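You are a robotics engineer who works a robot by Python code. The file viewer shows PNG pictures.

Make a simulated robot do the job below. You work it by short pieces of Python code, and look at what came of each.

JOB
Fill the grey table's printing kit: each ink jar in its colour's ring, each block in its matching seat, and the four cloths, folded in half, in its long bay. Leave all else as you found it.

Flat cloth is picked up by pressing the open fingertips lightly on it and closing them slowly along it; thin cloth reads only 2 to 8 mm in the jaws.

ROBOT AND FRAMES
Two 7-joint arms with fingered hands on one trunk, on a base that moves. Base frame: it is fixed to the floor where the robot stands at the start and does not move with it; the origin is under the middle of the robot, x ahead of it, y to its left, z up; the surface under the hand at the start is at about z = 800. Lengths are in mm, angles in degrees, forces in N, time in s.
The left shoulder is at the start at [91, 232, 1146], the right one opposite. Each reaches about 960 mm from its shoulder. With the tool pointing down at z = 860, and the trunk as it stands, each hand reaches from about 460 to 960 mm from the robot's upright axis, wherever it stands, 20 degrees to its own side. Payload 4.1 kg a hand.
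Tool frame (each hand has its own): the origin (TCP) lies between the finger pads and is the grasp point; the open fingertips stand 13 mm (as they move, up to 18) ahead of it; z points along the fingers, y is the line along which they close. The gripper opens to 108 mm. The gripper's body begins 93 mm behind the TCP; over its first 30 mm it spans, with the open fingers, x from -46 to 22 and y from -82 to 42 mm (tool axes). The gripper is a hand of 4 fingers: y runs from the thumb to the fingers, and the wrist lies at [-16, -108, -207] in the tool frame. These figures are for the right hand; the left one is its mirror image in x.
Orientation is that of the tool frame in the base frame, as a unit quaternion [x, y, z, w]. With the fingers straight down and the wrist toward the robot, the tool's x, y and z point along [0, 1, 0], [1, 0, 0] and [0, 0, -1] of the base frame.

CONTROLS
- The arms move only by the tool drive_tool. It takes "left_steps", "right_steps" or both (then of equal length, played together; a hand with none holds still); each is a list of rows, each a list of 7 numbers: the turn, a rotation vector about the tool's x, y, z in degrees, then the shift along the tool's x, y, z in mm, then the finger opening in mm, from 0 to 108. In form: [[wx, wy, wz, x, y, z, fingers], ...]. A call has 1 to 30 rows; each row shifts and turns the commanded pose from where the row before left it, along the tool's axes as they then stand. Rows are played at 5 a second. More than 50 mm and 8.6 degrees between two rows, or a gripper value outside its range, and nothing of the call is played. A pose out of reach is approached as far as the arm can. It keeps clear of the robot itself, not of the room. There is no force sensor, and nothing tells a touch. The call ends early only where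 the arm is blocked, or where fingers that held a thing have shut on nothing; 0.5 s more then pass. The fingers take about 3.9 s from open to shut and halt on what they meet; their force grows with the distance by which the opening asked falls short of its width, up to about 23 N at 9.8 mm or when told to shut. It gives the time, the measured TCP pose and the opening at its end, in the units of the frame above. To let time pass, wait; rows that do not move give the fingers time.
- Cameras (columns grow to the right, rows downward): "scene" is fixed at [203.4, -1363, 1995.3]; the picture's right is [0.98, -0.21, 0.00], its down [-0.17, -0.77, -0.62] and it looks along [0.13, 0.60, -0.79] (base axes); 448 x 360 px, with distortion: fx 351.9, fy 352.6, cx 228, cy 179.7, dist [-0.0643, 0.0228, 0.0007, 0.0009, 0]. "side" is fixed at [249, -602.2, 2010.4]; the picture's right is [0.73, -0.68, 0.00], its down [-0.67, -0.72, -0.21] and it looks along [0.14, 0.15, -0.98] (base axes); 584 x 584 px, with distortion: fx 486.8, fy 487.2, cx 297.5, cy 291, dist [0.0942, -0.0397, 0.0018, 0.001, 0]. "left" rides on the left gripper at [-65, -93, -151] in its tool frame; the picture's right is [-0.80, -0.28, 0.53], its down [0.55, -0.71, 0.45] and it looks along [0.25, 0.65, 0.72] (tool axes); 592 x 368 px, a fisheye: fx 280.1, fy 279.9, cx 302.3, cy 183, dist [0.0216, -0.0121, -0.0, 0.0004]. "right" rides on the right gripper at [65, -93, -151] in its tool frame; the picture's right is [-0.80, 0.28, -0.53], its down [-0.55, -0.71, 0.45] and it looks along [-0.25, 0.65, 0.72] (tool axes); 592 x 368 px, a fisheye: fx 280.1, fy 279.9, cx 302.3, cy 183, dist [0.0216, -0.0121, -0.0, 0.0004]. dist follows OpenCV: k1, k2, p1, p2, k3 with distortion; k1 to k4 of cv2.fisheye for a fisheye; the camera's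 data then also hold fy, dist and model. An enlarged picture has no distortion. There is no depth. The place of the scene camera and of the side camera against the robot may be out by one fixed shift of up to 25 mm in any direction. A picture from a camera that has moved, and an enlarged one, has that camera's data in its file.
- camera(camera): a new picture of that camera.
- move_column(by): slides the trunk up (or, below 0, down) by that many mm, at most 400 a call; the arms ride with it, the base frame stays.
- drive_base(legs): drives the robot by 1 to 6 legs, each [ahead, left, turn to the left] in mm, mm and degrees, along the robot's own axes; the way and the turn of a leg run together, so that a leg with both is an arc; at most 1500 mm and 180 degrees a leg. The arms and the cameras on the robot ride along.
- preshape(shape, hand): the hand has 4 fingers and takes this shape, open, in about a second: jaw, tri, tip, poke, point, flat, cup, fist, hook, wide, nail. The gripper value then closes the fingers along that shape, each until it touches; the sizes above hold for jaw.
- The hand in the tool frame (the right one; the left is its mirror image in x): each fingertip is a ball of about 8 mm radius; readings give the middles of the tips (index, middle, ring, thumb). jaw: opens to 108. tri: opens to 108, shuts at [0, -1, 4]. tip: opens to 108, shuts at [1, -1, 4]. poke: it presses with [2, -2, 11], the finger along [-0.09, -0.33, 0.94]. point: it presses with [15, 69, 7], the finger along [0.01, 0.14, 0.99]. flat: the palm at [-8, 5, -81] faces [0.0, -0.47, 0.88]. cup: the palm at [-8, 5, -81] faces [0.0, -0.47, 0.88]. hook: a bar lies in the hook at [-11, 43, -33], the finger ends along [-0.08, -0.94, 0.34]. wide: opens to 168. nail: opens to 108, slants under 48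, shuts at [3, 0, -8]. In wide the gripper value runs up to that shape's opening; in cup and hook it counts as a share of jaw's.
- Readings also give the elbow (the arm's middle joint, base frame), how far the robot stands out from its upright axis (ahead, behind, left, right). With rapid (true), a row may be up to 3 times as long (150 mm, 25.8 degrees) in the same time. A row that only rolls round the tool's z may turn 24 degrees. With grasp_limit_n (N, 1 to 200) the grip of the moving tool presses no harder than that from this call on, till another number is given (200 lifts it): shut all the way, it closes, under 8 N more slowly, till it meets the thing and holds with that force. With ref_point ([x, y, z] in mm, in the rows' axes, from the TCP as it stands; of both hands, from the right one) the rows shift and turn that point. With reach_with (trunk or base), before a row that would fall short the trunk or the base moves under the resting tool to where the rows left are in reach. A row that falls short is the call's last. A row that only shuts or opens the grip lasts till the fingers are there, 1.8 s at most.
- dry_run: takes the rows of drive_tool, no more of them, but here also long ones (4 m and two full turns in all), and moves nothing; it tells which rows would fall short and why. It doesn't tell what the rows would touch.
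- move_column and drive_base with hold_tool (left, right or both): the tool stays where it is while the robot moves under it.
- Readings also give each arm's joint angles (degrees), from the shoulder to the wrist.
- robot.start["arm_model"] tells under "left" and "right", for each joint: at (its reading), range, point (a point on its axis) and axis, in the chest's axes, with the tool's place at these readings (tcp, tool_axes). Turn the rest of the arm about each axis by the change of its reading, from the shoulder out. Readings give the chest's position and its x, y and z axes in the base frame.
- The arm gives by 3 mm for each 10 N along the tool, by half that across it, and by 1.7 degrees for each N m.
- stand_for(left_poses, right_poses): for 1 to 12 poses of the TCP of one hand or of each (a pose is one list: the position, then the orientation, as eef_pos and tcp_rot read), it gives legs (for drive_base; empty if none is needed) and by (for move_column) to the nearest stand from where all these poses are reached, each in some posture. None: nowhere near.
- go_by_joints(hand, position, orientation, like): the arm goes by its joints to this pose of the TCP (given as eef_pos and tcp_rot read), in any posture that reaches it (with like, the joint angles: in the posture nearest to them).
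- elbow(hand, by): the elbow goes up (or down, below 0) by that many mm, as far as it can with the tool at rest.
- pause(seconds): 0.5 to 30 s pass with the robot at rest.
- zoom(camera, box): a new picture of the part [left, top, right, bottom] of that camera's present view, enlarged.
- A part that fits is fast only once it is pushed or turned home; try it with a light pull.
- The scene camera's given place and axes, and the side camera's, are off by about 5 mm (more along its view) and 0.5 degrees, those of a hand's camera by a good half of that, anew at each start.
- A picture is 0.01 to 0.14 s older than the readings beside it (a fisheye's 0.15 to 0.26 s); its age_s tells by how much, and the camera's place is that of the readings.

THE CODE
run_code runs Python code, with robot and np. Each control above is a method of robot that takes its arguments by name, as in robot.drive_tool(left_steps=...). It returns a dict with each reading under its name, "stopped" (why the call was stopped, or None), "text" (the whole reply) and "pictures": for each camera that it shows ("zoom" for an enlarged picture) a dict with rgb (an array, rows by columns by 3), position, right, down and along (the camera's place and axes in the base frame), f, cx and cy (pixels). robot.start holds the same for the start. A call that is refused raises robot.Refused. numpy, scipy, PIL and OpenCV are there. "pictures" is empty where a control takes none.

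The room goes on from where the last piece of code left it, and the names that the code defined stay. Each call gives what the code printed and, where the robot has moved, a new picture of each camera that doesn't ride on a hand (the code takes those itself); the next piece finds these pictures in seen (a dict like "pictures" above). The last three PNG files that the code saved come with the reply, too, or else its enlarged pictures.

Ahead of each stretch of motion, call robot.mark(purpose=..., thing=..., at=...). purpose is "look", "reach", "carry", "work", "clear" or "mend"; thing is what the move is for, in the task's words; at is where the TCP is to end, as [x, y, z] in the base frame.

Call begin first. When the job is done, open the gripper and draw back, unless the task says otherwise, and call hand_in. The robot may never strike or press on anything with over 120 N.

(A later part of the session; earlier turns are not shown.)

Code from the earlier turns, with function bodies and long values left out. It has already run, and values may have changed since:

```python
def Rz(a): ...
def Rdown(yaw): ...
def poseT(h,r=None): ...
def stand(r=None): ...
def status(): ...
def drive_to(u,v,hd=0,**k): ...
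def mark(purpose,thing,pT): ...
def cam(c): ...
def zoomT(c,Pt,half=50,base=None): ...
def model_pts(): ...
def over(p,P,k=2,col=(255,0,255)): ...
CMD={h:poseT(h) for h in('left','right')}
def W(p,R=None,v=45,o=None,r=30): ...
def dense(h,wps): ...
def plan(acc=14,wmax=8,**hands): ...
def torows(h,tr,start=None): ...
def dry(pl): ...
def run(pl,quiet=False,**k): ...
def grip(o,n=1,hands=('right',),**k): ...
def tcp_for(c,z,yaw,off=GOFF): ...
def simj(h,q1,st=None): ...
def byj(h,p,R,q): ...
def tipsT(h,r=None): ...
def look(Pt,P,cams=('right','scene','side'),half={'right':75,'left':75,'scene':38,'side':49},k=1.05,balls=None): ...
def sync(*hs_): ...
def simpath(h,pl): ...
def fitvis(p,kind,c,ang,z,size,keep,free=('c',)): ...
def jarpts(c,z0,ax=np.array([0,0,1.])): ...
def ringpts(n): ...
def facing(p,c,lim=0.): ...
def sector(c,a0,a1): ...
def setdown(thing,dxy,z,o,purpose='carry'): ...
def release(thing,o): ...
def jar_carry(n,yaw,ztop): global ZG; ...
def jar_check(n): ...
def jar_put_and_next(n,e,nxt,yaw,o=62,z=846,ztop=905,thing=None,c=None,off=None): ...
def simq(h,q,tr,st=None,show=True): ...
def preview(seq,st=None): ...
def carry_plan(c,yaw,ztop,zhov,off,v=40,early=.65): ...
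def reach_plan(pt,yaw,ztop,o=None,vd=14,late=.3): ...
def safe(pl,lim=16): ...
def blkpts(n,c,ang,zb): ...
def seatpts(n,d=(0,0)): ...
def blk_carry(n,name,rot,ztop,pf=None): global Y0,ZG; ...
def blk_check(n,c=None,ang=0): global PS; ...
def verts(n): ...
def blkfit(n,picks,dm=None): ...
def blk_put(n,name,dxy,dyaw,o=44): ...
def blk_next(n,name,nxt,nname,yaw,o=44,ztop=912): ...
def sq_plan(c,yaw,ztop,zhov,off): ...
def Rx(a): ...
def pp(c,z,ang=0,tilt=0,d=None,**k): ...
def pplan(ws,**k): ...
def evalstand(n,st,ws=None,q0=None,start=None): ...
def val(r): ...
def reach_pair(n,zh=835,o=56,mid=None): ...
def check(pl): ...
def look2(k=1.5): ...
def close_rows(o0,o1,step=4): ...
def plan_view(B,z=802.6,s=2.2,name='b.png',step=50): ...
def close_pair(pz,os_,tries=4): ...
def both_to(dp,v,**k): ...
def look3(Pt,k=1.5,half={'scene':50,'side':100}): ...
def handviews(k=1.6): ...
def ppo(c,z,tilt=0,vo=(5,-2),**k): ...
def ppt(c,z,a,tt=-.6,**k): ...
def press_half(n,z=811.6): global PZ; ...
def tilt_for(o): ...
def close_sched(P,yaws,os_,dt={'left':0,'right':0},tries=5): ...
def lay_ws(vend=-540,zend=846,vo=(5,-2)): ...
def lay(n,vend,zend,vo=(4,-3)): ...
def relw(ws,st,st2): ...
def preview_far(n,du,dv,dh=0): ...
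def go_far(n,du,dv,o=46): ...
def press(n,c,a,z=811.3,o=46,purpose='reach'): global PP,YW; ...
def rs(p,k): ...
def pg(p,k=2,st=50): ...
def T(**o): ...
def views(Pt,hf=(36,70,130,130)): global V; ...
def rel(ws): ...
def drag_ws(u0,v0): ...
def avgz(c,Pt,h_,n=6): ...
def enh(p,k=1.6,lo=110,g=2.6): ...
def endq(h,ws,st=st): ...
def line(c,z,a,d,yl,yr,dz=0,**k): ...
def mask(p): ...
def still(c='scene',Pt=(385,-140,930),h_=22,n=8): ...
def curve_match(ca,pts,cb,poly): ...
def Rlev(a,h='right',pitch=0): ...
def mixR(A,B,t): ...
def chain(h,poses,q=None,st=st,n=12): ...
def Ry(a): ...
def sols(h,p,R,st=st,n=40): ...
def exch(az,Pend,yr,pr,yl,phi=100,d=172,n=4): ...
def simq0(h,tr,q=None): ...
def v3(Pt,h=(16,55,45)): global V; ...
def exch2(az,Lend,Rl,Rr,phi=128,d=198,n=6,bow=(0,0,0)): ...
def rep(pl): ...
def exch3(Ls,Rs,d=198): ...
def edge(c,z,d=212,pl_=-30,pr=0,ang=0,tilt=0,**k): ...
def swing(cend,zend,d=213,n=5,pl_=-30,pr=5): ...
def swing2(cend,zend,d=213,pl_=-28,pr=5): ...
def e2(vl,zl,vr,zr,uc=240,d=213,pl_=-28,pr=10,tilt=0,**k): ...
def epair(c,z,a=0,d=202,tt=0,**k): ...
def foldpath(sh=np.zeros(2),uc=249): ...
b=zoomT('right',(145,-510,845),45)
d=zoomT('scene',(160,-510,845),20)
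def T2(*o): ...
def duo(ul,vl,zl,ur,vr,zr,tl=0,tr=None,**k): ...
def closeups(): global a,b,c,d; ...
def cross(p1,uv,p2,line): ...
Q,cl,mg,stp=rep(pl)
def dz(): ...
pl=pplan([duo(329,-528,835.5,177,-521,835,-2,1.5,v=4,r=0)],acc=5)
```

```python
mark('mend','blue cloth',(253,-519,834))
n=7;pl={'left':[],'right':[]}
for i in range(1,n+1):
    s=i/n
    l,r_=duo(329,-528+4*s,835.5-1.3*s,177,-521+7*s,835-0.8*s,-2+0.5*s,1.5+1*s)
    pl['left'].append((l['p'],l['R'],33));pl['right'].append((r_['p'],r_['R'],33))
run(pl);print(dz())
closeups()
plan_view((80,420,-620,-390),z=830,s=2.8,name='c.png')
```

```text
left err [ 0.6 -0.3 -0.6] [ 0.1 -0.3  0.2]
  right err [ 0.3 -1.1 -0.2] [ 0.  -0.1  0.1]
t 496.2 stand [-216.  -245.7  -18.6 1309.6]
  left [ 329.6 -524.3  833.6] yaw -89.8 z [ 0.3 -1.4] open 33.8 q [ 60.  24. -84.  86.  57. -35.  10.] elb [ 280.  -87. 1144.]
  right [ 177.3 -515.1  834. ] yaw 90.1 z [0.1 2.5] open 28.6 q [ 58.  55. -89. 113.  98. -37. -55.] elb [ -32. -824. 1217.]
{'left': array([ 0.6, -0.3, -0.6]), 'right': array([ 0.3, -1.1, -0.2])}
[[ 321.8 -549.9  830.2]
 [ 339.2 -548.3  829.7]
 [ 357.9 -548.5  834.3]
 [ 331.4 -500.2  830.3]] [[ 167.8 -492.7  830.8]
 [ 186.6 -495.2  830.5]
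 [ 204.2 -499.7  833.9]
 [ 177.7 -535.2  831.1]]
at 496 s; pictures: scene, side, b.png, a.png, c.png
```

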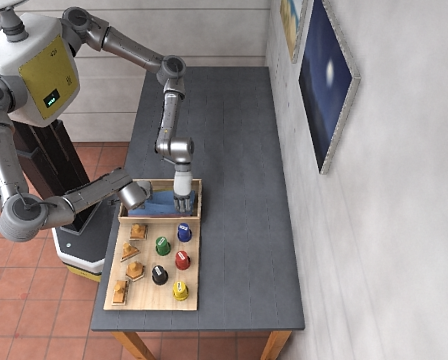

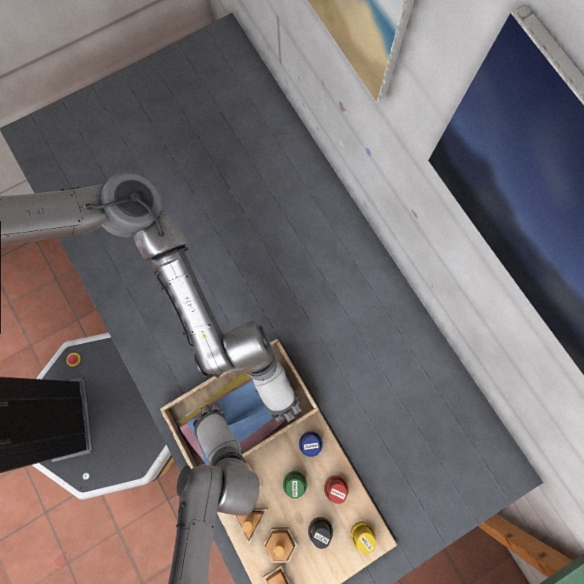

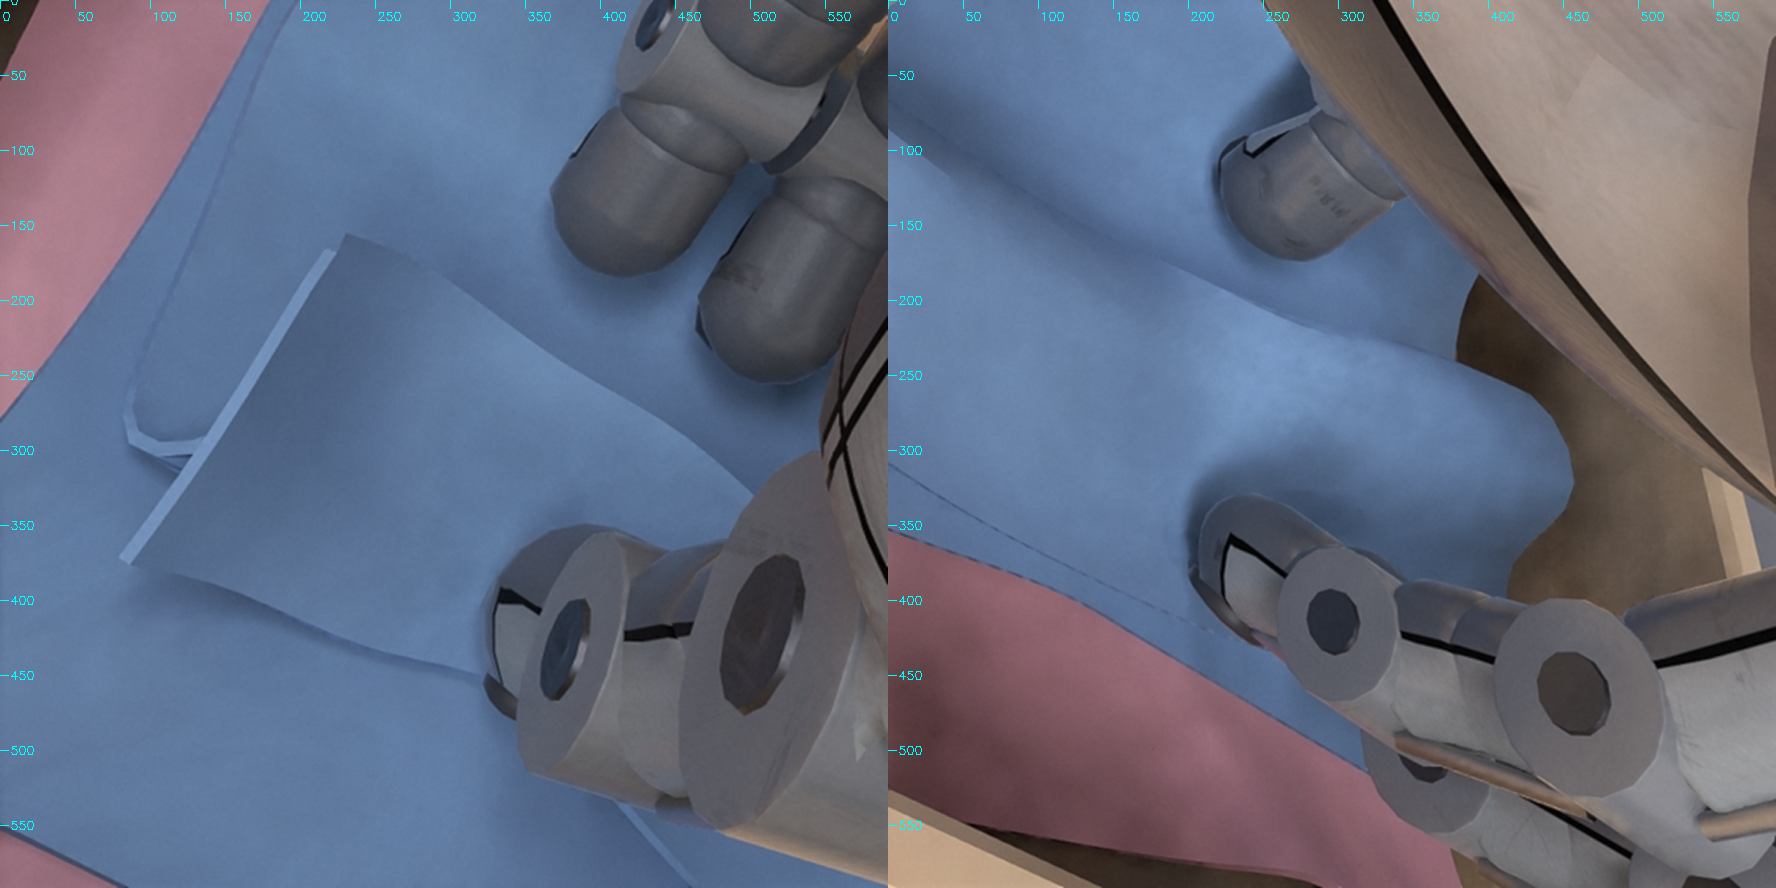

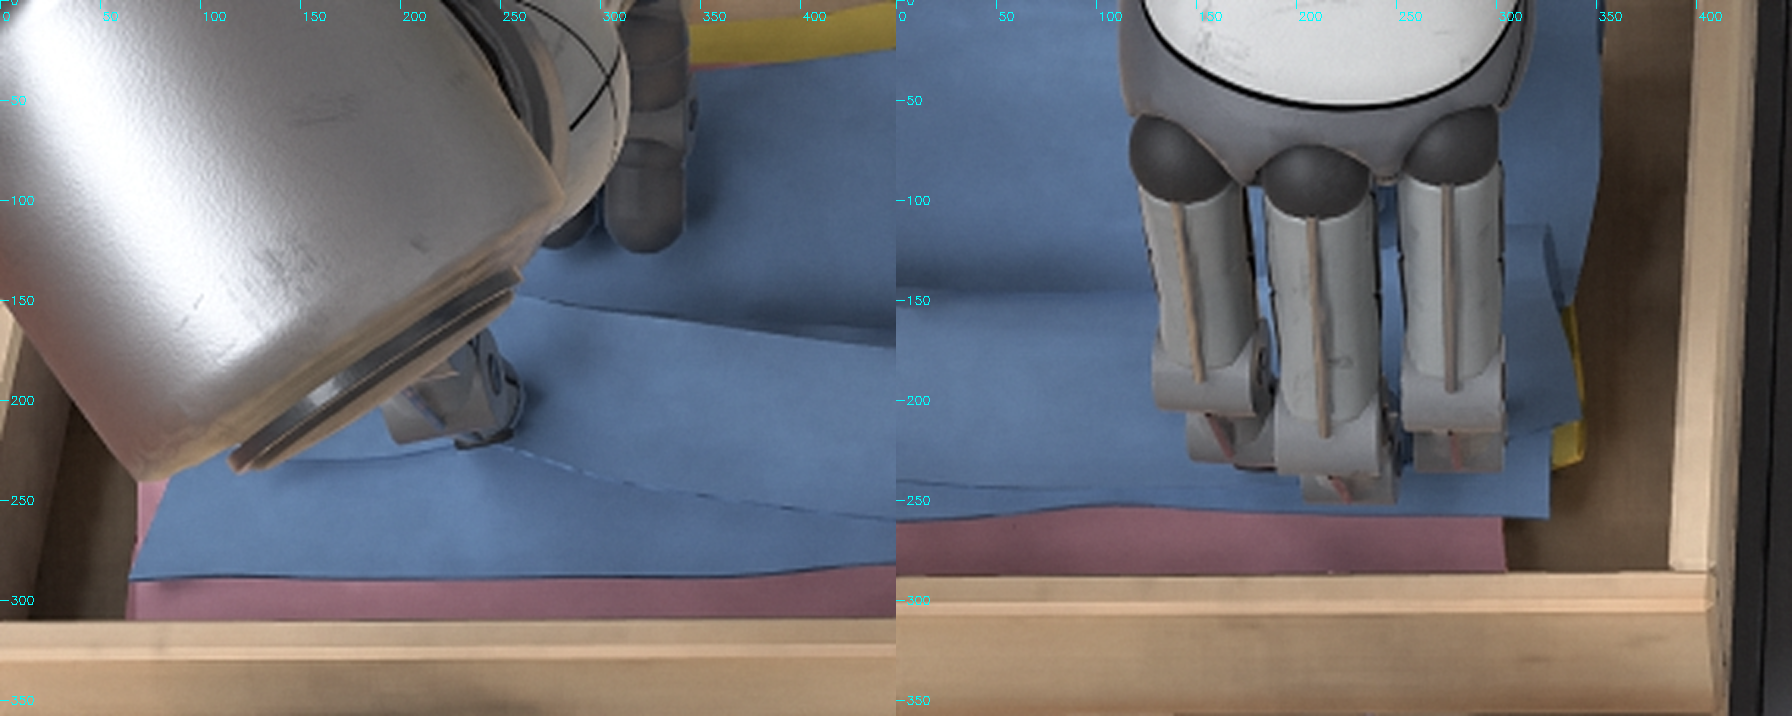

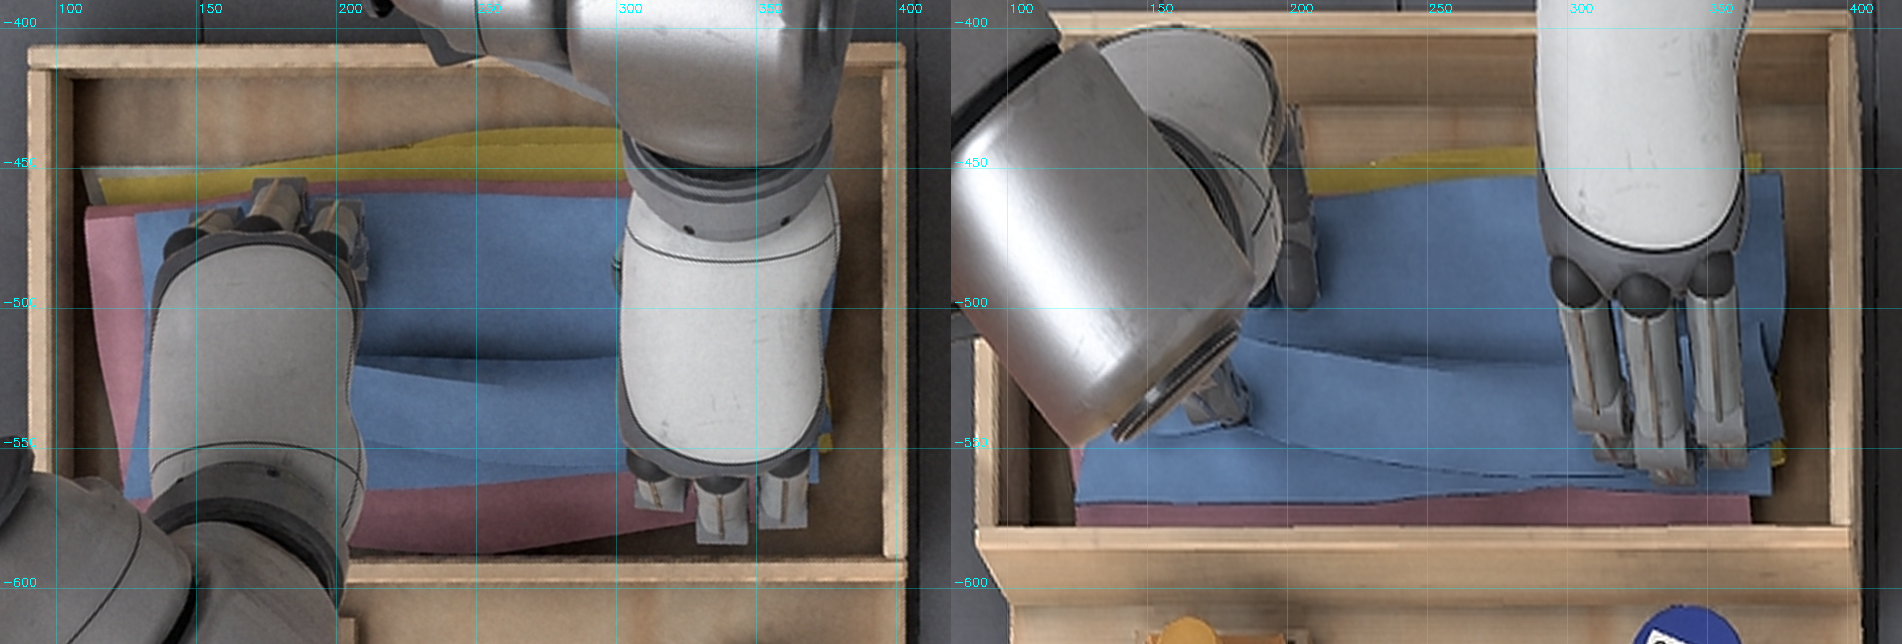

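```python
mark('mend','blue cloth',(177,-512,841))
pl=plan(right=[W([177,-512,841],Rx(-15)@Rdown(90),v=30,r=0)])
Q,cl,mg,stp=rep(pl);print(stp)
assert cl.min()>35 and mg>2.5 and stp<16
run(pl);print(dz())
closeups()
plan_view((80,420,-620,-390),z=830,s=2.8,name='c.png')
```

```text
n 6 step [2. 1. 2. 2. 8. 3. 8.] min [ 58.  51. -97. 113.  71. -45. -55.] max [ 63.  55. -89. 119.  98. -37. -26.] err 0.2 end [ 63.  51. -97. 119.  71. -45. -26.]
  clear [ 43 237 357] margin [25]
8.294948536153079
  right err [ 0.3 -0.5 -0.7] [-0.1  0.3 -0. ]
t 497.8 stand [-216.  -245.7  -18.6 1310.5]
  left [ 329.7 -524.3  833.7] yaw -89.8 z [ 0.2 -1.2] open 31.9 q [ 60.  24. -84.  86.  57. -35.  10.] elb [ 279.  -88. 1144.]
  right [ 177.3 -512.5  840.3] yaw 90.1 z [ -0.3 -14.9] open 35.4 q [ 64.  51. -96. 119.  71. -46. -26.] elb [   6. -803. 1230.]
{'left': array([ 0.7, -0.3, -0.5]), 'right': array([ 0.3, -0.5, -0.7])}
[[ 321.9 -549.9  830.2]
 [ 339.3 -548.2  829.8]
 [ 358.  -548.5  834.3]
 [ 331.5 -500.2  830.5]] [[ 167.8 -490.4  830.2]
 [ 187.4 -490.5  829.5]
 [ 203.4 -489.   833.9]
 [ 180.  -537.4  844.8]]
at 498 s; pictures: scene, side, b.png, a.png, c.png
```

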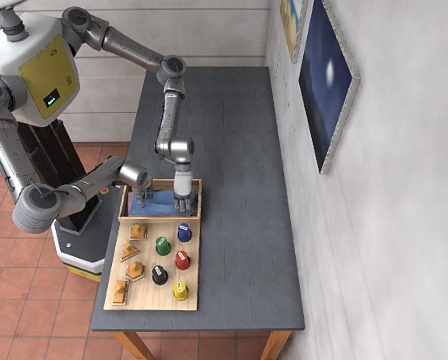

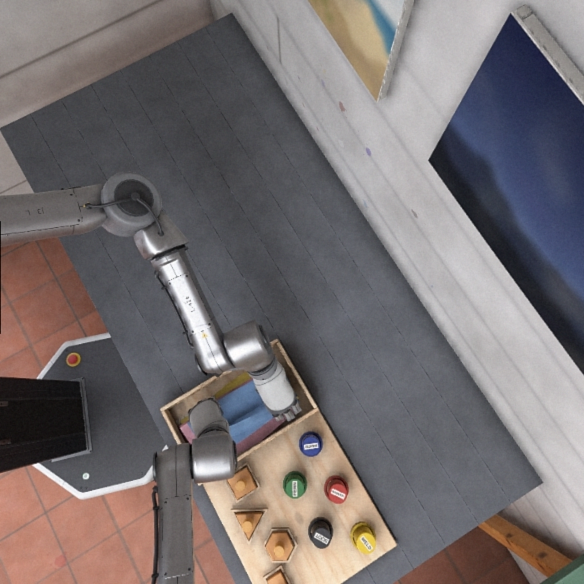

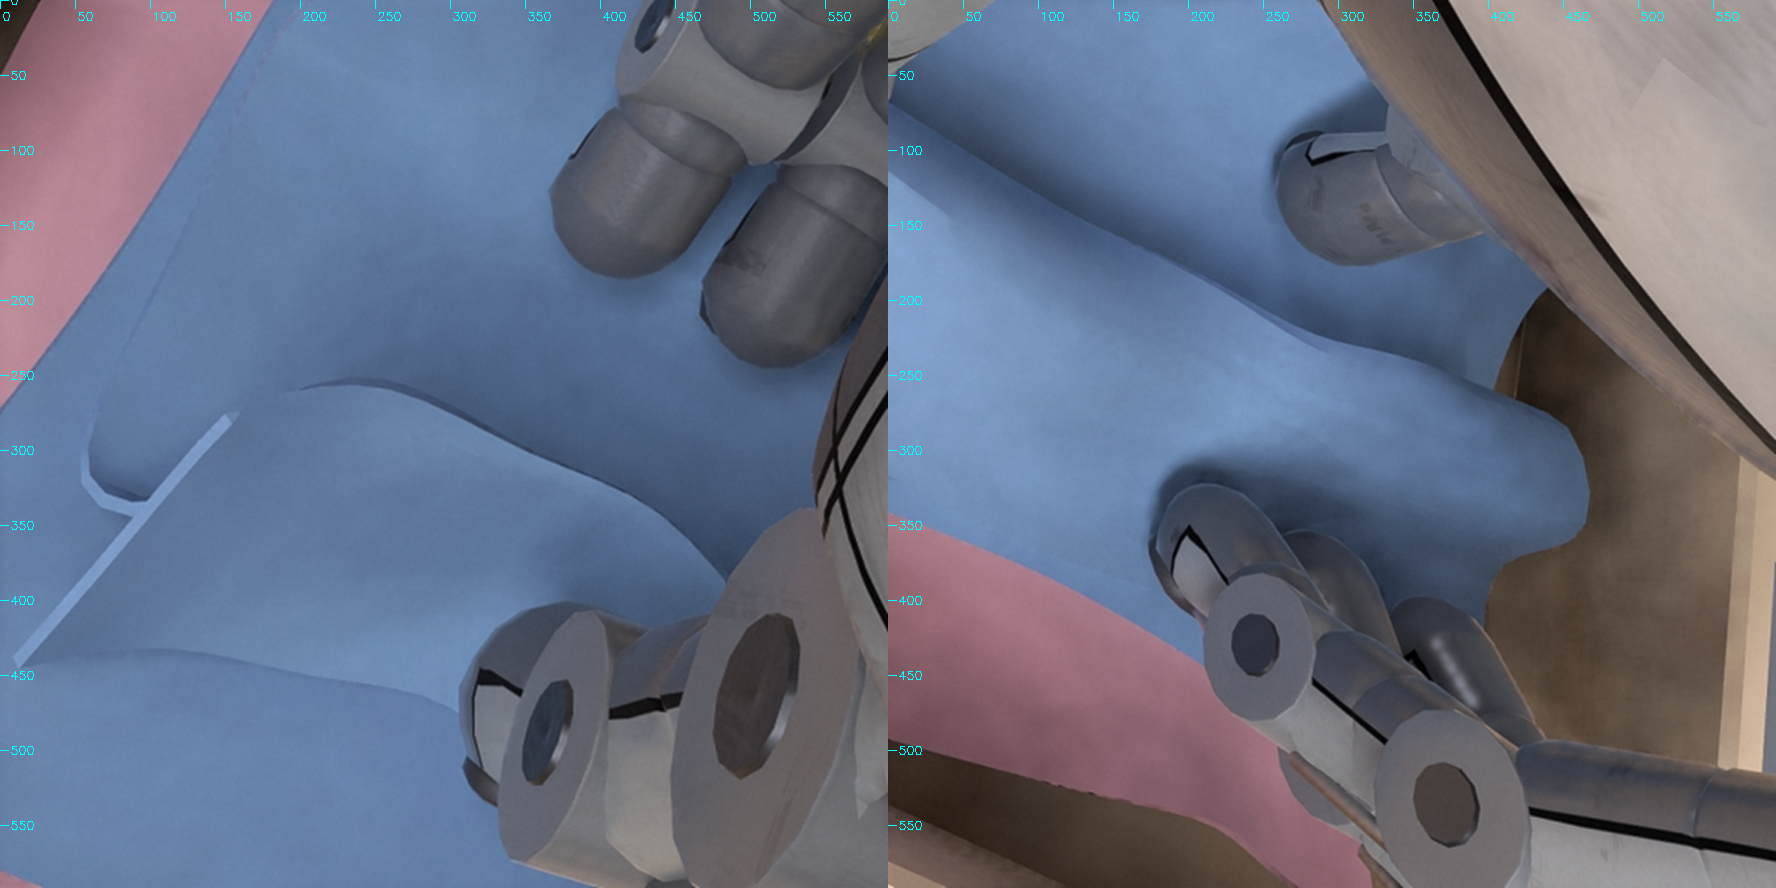

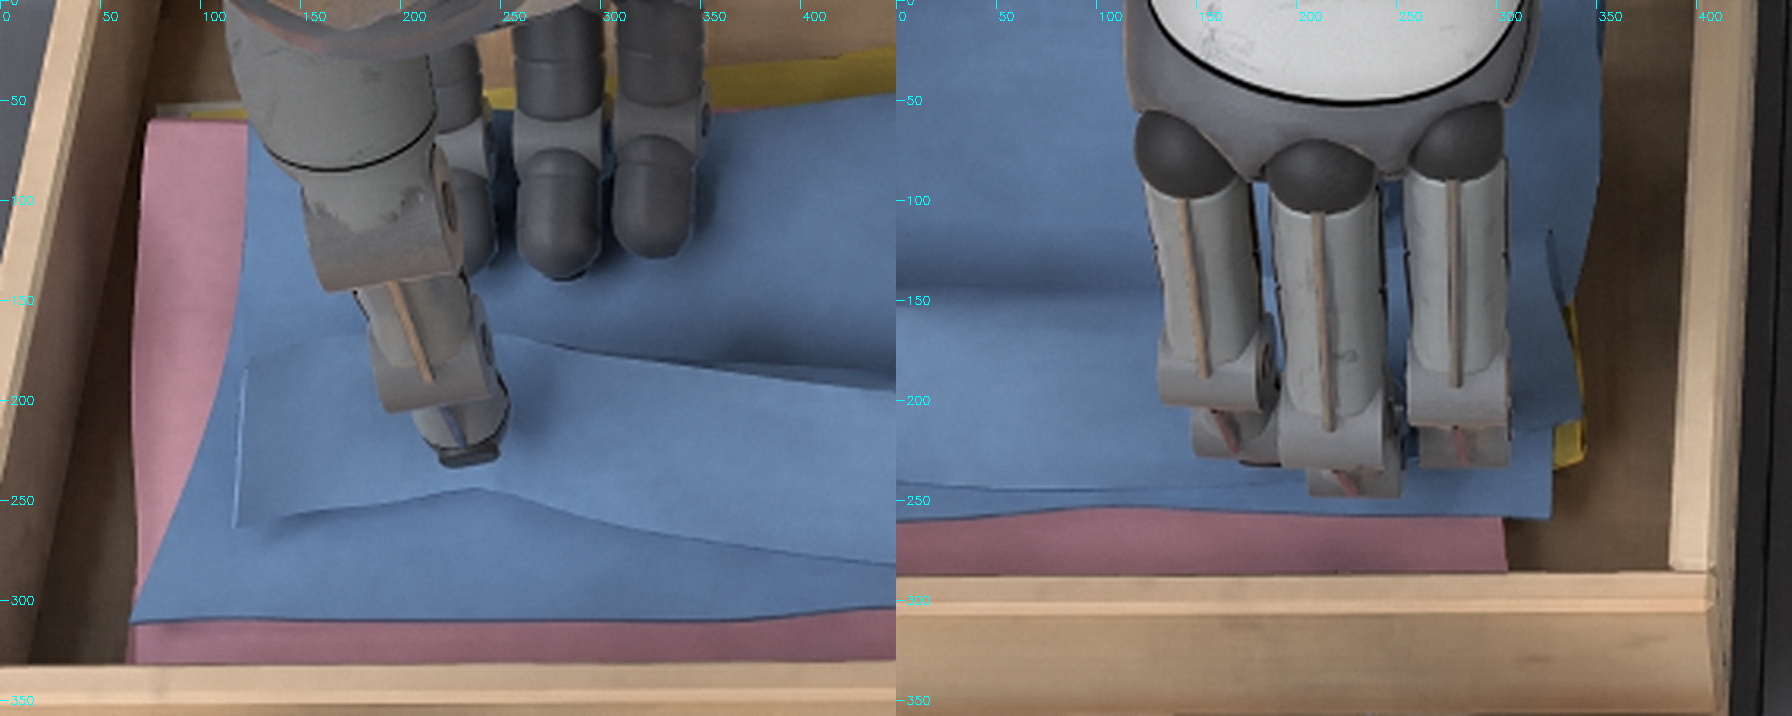

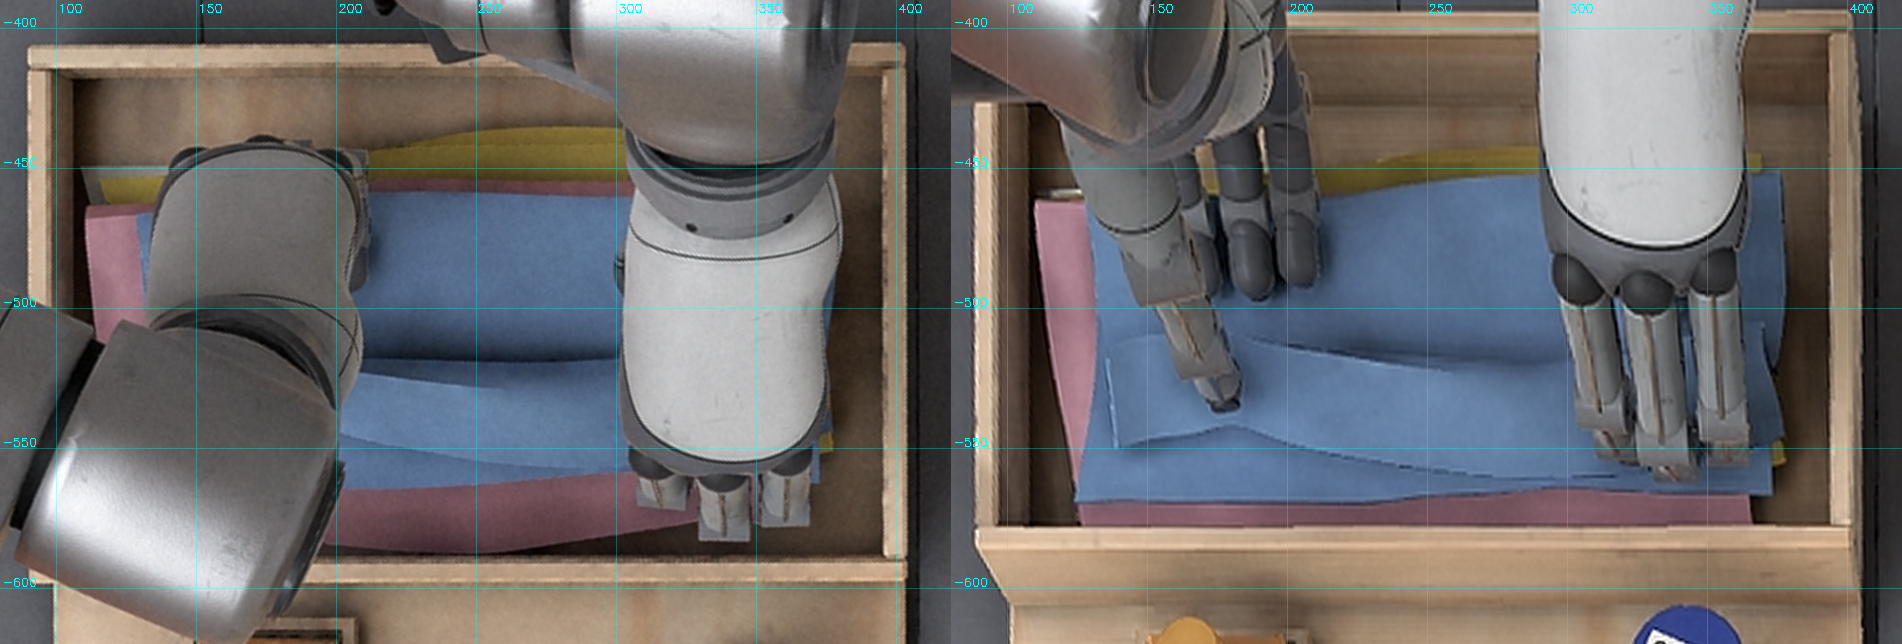

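```python
mark('mend','blue cloth',(177,-492,838))
pl={'left':[],'right':[]}
def add(vl,zl,tl,ol,vr,zr,tr,orr):
    l,r_=duo(329,vl,zl,177,vr,zr,tl,tr)
    pl['left'].append((l['p'],l['R'],ol));pl['right'].append((r_['p'],r_['R'],orr))
add(-524,832.2,-2.5,33,-512,838.3,-15,33)
add(-524,832.0,-2.5,33,-512,838.3,-15,33)
n=5
for i in range(1,n+1):
    s=i/n;add(-524+10*s,832.0,-2.5,33+20*s,-512+21*s,838.3,-15,33)
run(pl);print(dz())
closeups()
plan_view((80,420,-620,-390),z=830,s=2.8,name='c.png')
```

```text
left err [ 0.  -0.2  0.1] [ 0.3 -0.2  0.2]
  right err [-0.3 -0.2 -0.1] [-0.1  0.3  0.1]
t 499.7 stand [-216.  -245.7  -18.6 1310.5]
  left [ 329.  -514.2  832.1] yaw -89.8 z [ 0.2 -2.2] open 56.4 q [ 59.  26. -84.  88.  56. -34.  10.] elb [ 279.  -75. 1141.]
  right [ 176.7 -491.2  838.2] yaw 90.2 z [ -0.3 -14.9] open 32.7 q [ 63.  48. -96. 119.  68. -47. -22.] elb [  15. -793. 1220.]
{'left': array([ 0. , -0.2,  0.1]), 'right': array([-0.3, -0.1, -0.1])}
[[ 320.  -549.   829.2]
 [ 340.2 -549.3  829. ]
 [ 357.8 -549.1  833.7]
 [ 333.  -475.4  828.6]] [[ 168.3 -470.2  828.6]
 [ 186.8 -469.1  827.4]
 [ 202.9 -467.6  831.8]
 [ 178.4 -516.6  842. ]]
at 500 s; pictures: scene, side, b.png, a.png, c.png
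```

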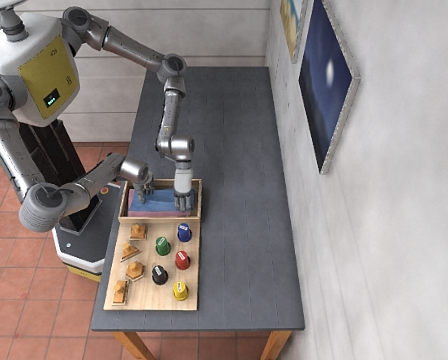

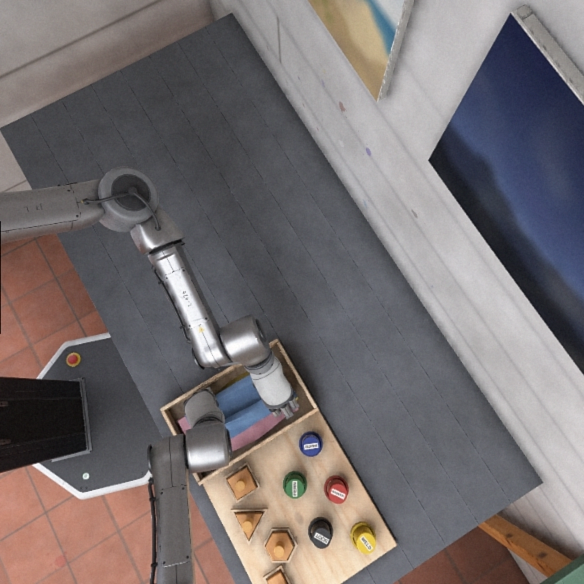

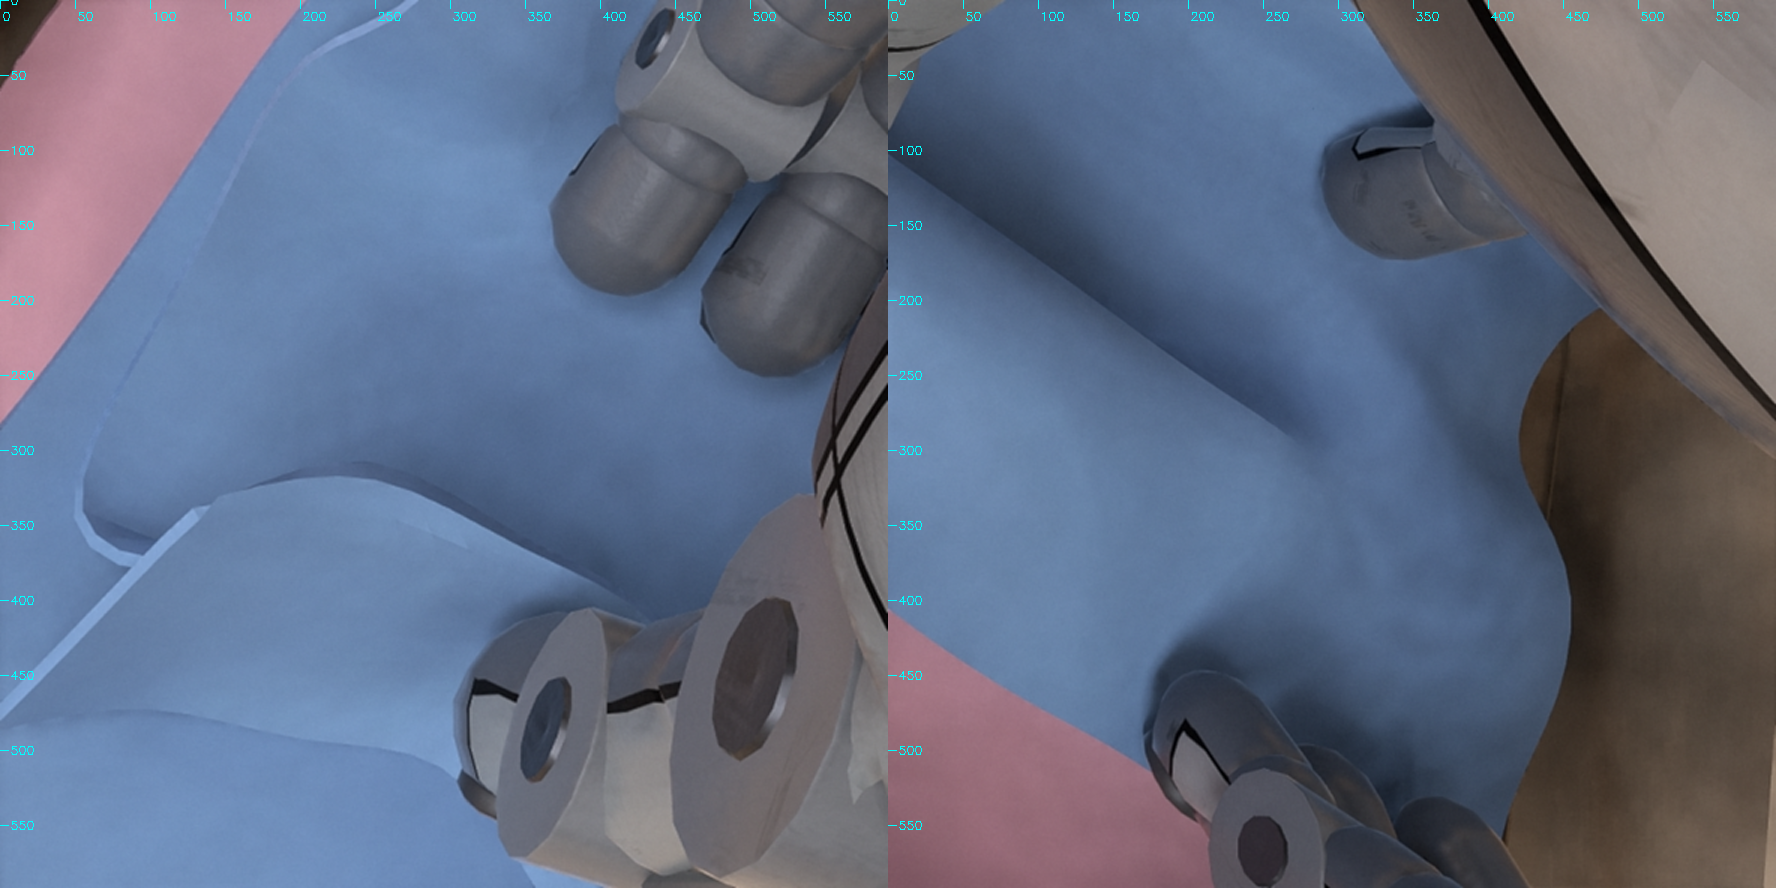

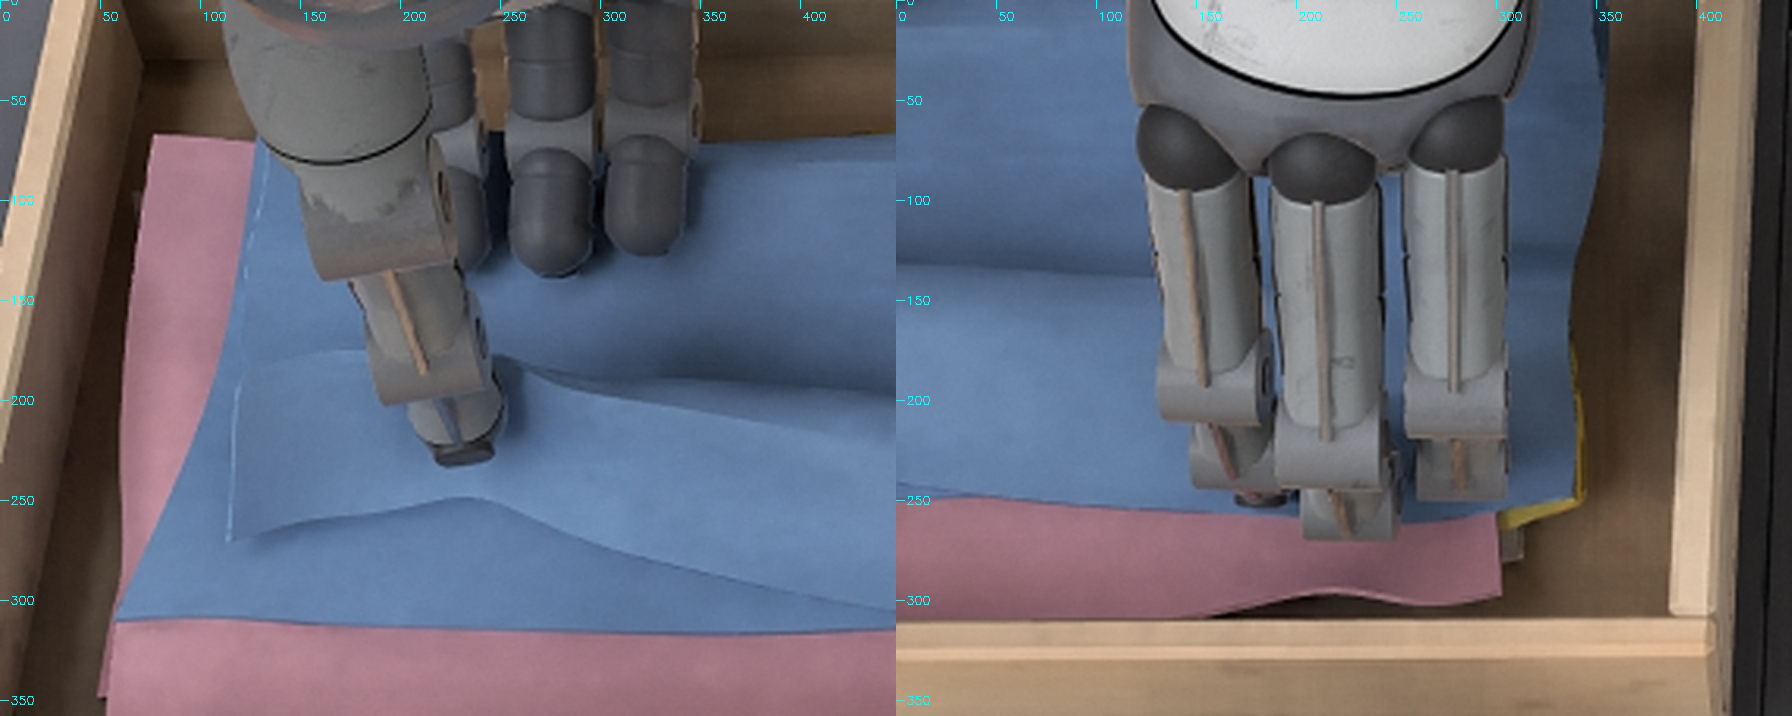

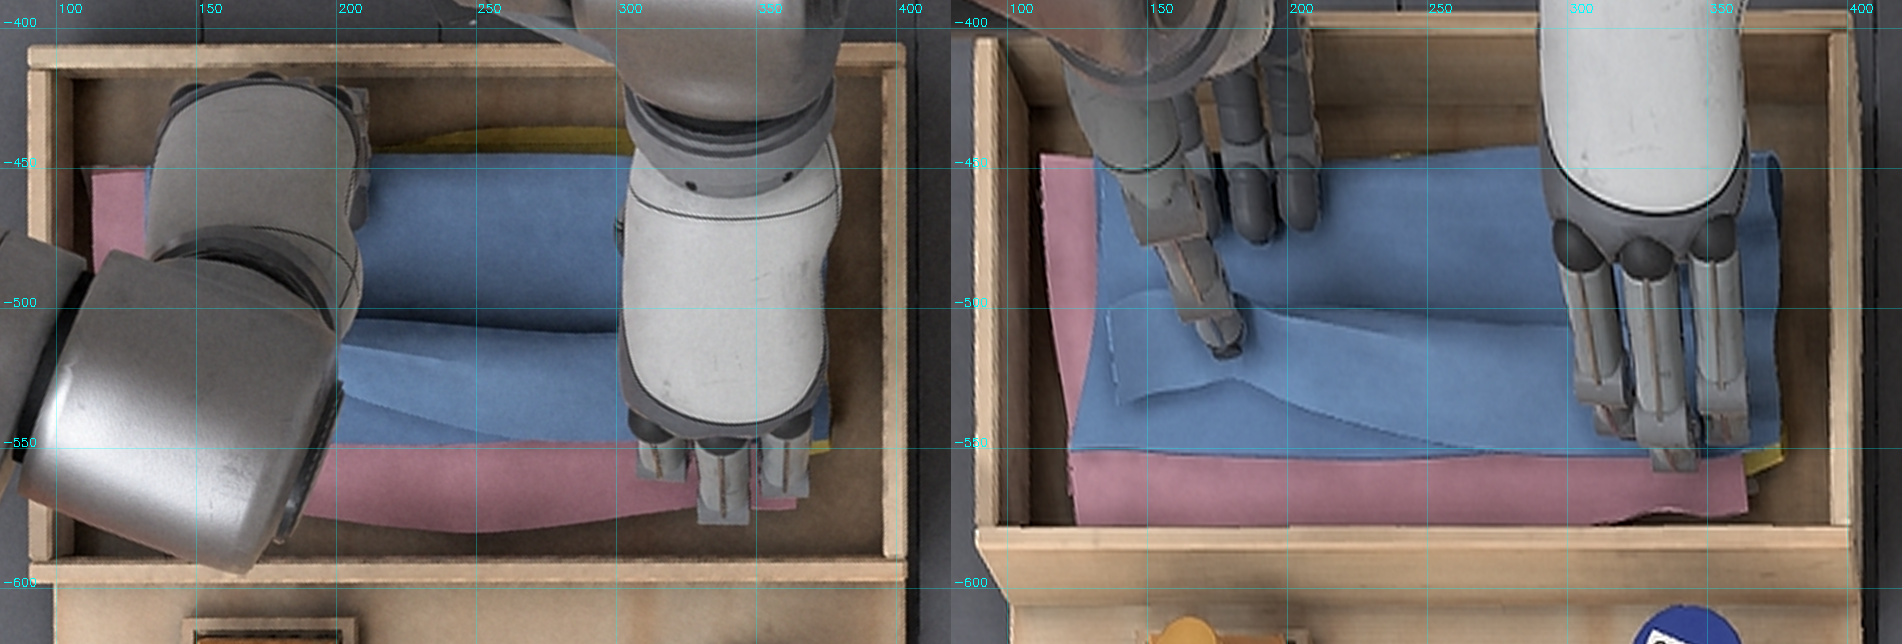

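```python
def spread(vf,zf,vt,zt,u=177):
    D=np.hypot(vt-vf,zt-zf);tl=-(np.degrees(np.arctan2(zt-zf,vf-vt))-1.7)
    p=np.array([u,(vf+vt)/2,(zf+zt)/2])+Rx(tl)@np.array([0,1.0,3.6])
    return (p,Rx(tl)@Rdown(90),float(D-16.3))
mark('mend','blue cloth',(177,-508,832))
rows=[spread(-469.6,828,-516.6,z)[:2]+(33,) for z in (839,836,834.5)]
for s in np.arange(1,9)/8: rows.append(spread(-469.6,828,-516.6-32*s,834.5-4.0*s))
for r_ in rows: print(r_[0].round(1),round(r_[2],1))
pl={'right':rows};Q,cl,mg,stp=rep(pl);print(stp)
assert cl.min()>35 and mg>2.5 and stp<16
run(pl);print(dz())
closeups()
plan_view((80,420,-620,-390),z=830,s=2.8,name='c.png')
```

```text
[ 177.  -491.4  836.8] 33
[ 177.  -491.6  835.4] 33
[ 177.  -491.7  834.7] 33
[ 177.  -493.8  834.5] 35.1
[ 177.  -495.9  834.3] 39.0
[ 177.  -497.9  834. ] 42.9
[ 177.  -500.   833.8] 46.9
[ 177.  -502.   833.6] 50.8
[ 177.  -504.   833.3] 54.8
[ 177.  -506.1  833.1] 58.8
[ 177.  -508.1  832.8] 62.7
  n 11 step [1. 1. 1. 1. 4. 4. 5.] min [ 59.  48. -96. 114.  68. -47. -50.] max [ 63.  54. -92. 119.  93. -36. -22.] err 0.3 end [ 59.  54. -92. 114.  93. -36. -50.]
  clear [ 33 228 358] margin [25]
4.894181955388092
Traceback (most recent call last):
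  File "code191", line 10, in <module>
    assert cl.min()>35 and mg>2.5 and stp<16
           ^^^^^^^^^^^^^^^^^^^^^^^^^^^^^^^^^
AssertionError
at 500 s; pictures: none, as the robot has not moved
```

```python
run(pl);print(dz())
closeups()
plan_view((80,420,-620,-390),z=830,s=2.8,name='c.png')
```

```text
right err [-0.1 -0.4 -0. ] [ 0.3 -0.2  0.1]
t 503.0 stand [-216.  -245.7  -18.6 1309.9]
  left [ 329.2 -514.2  832. ] yaw -89.8 z [ 0.2 -2.2] open 40.2 q [ 59.  26. -84.  88.  56. -34.  10.] elb [ 279.  -74. 1140.]
  right [ 176.9 -508.5  832.8] yaw 90.1 z [0.2 0.1] open 65.3 q [ 60.  54. -93. 115.  92. -35. -49.] elb [ -20. -818. 1225.]
{'left': array([ 0.2, -0.2,  0. ]), 'right': array([-0.1, -0.4, -0.1])}
[[ 321.6 -538.8  828.8]
 [ 339.8 -544.2  829.2]
 [ 357.1 -535.9  833.3]
 [ 331.3 -488.2  828.6]] [[ 167.8 -466.2  828.5]
 [ 187.3 -467.9  828.5]
 [ 205.2 -467.8  833.5]
 [ 181.2 -548.4  829. ]]
at 503 s; pictures: scene, side, b.png, a.png, c.png
```

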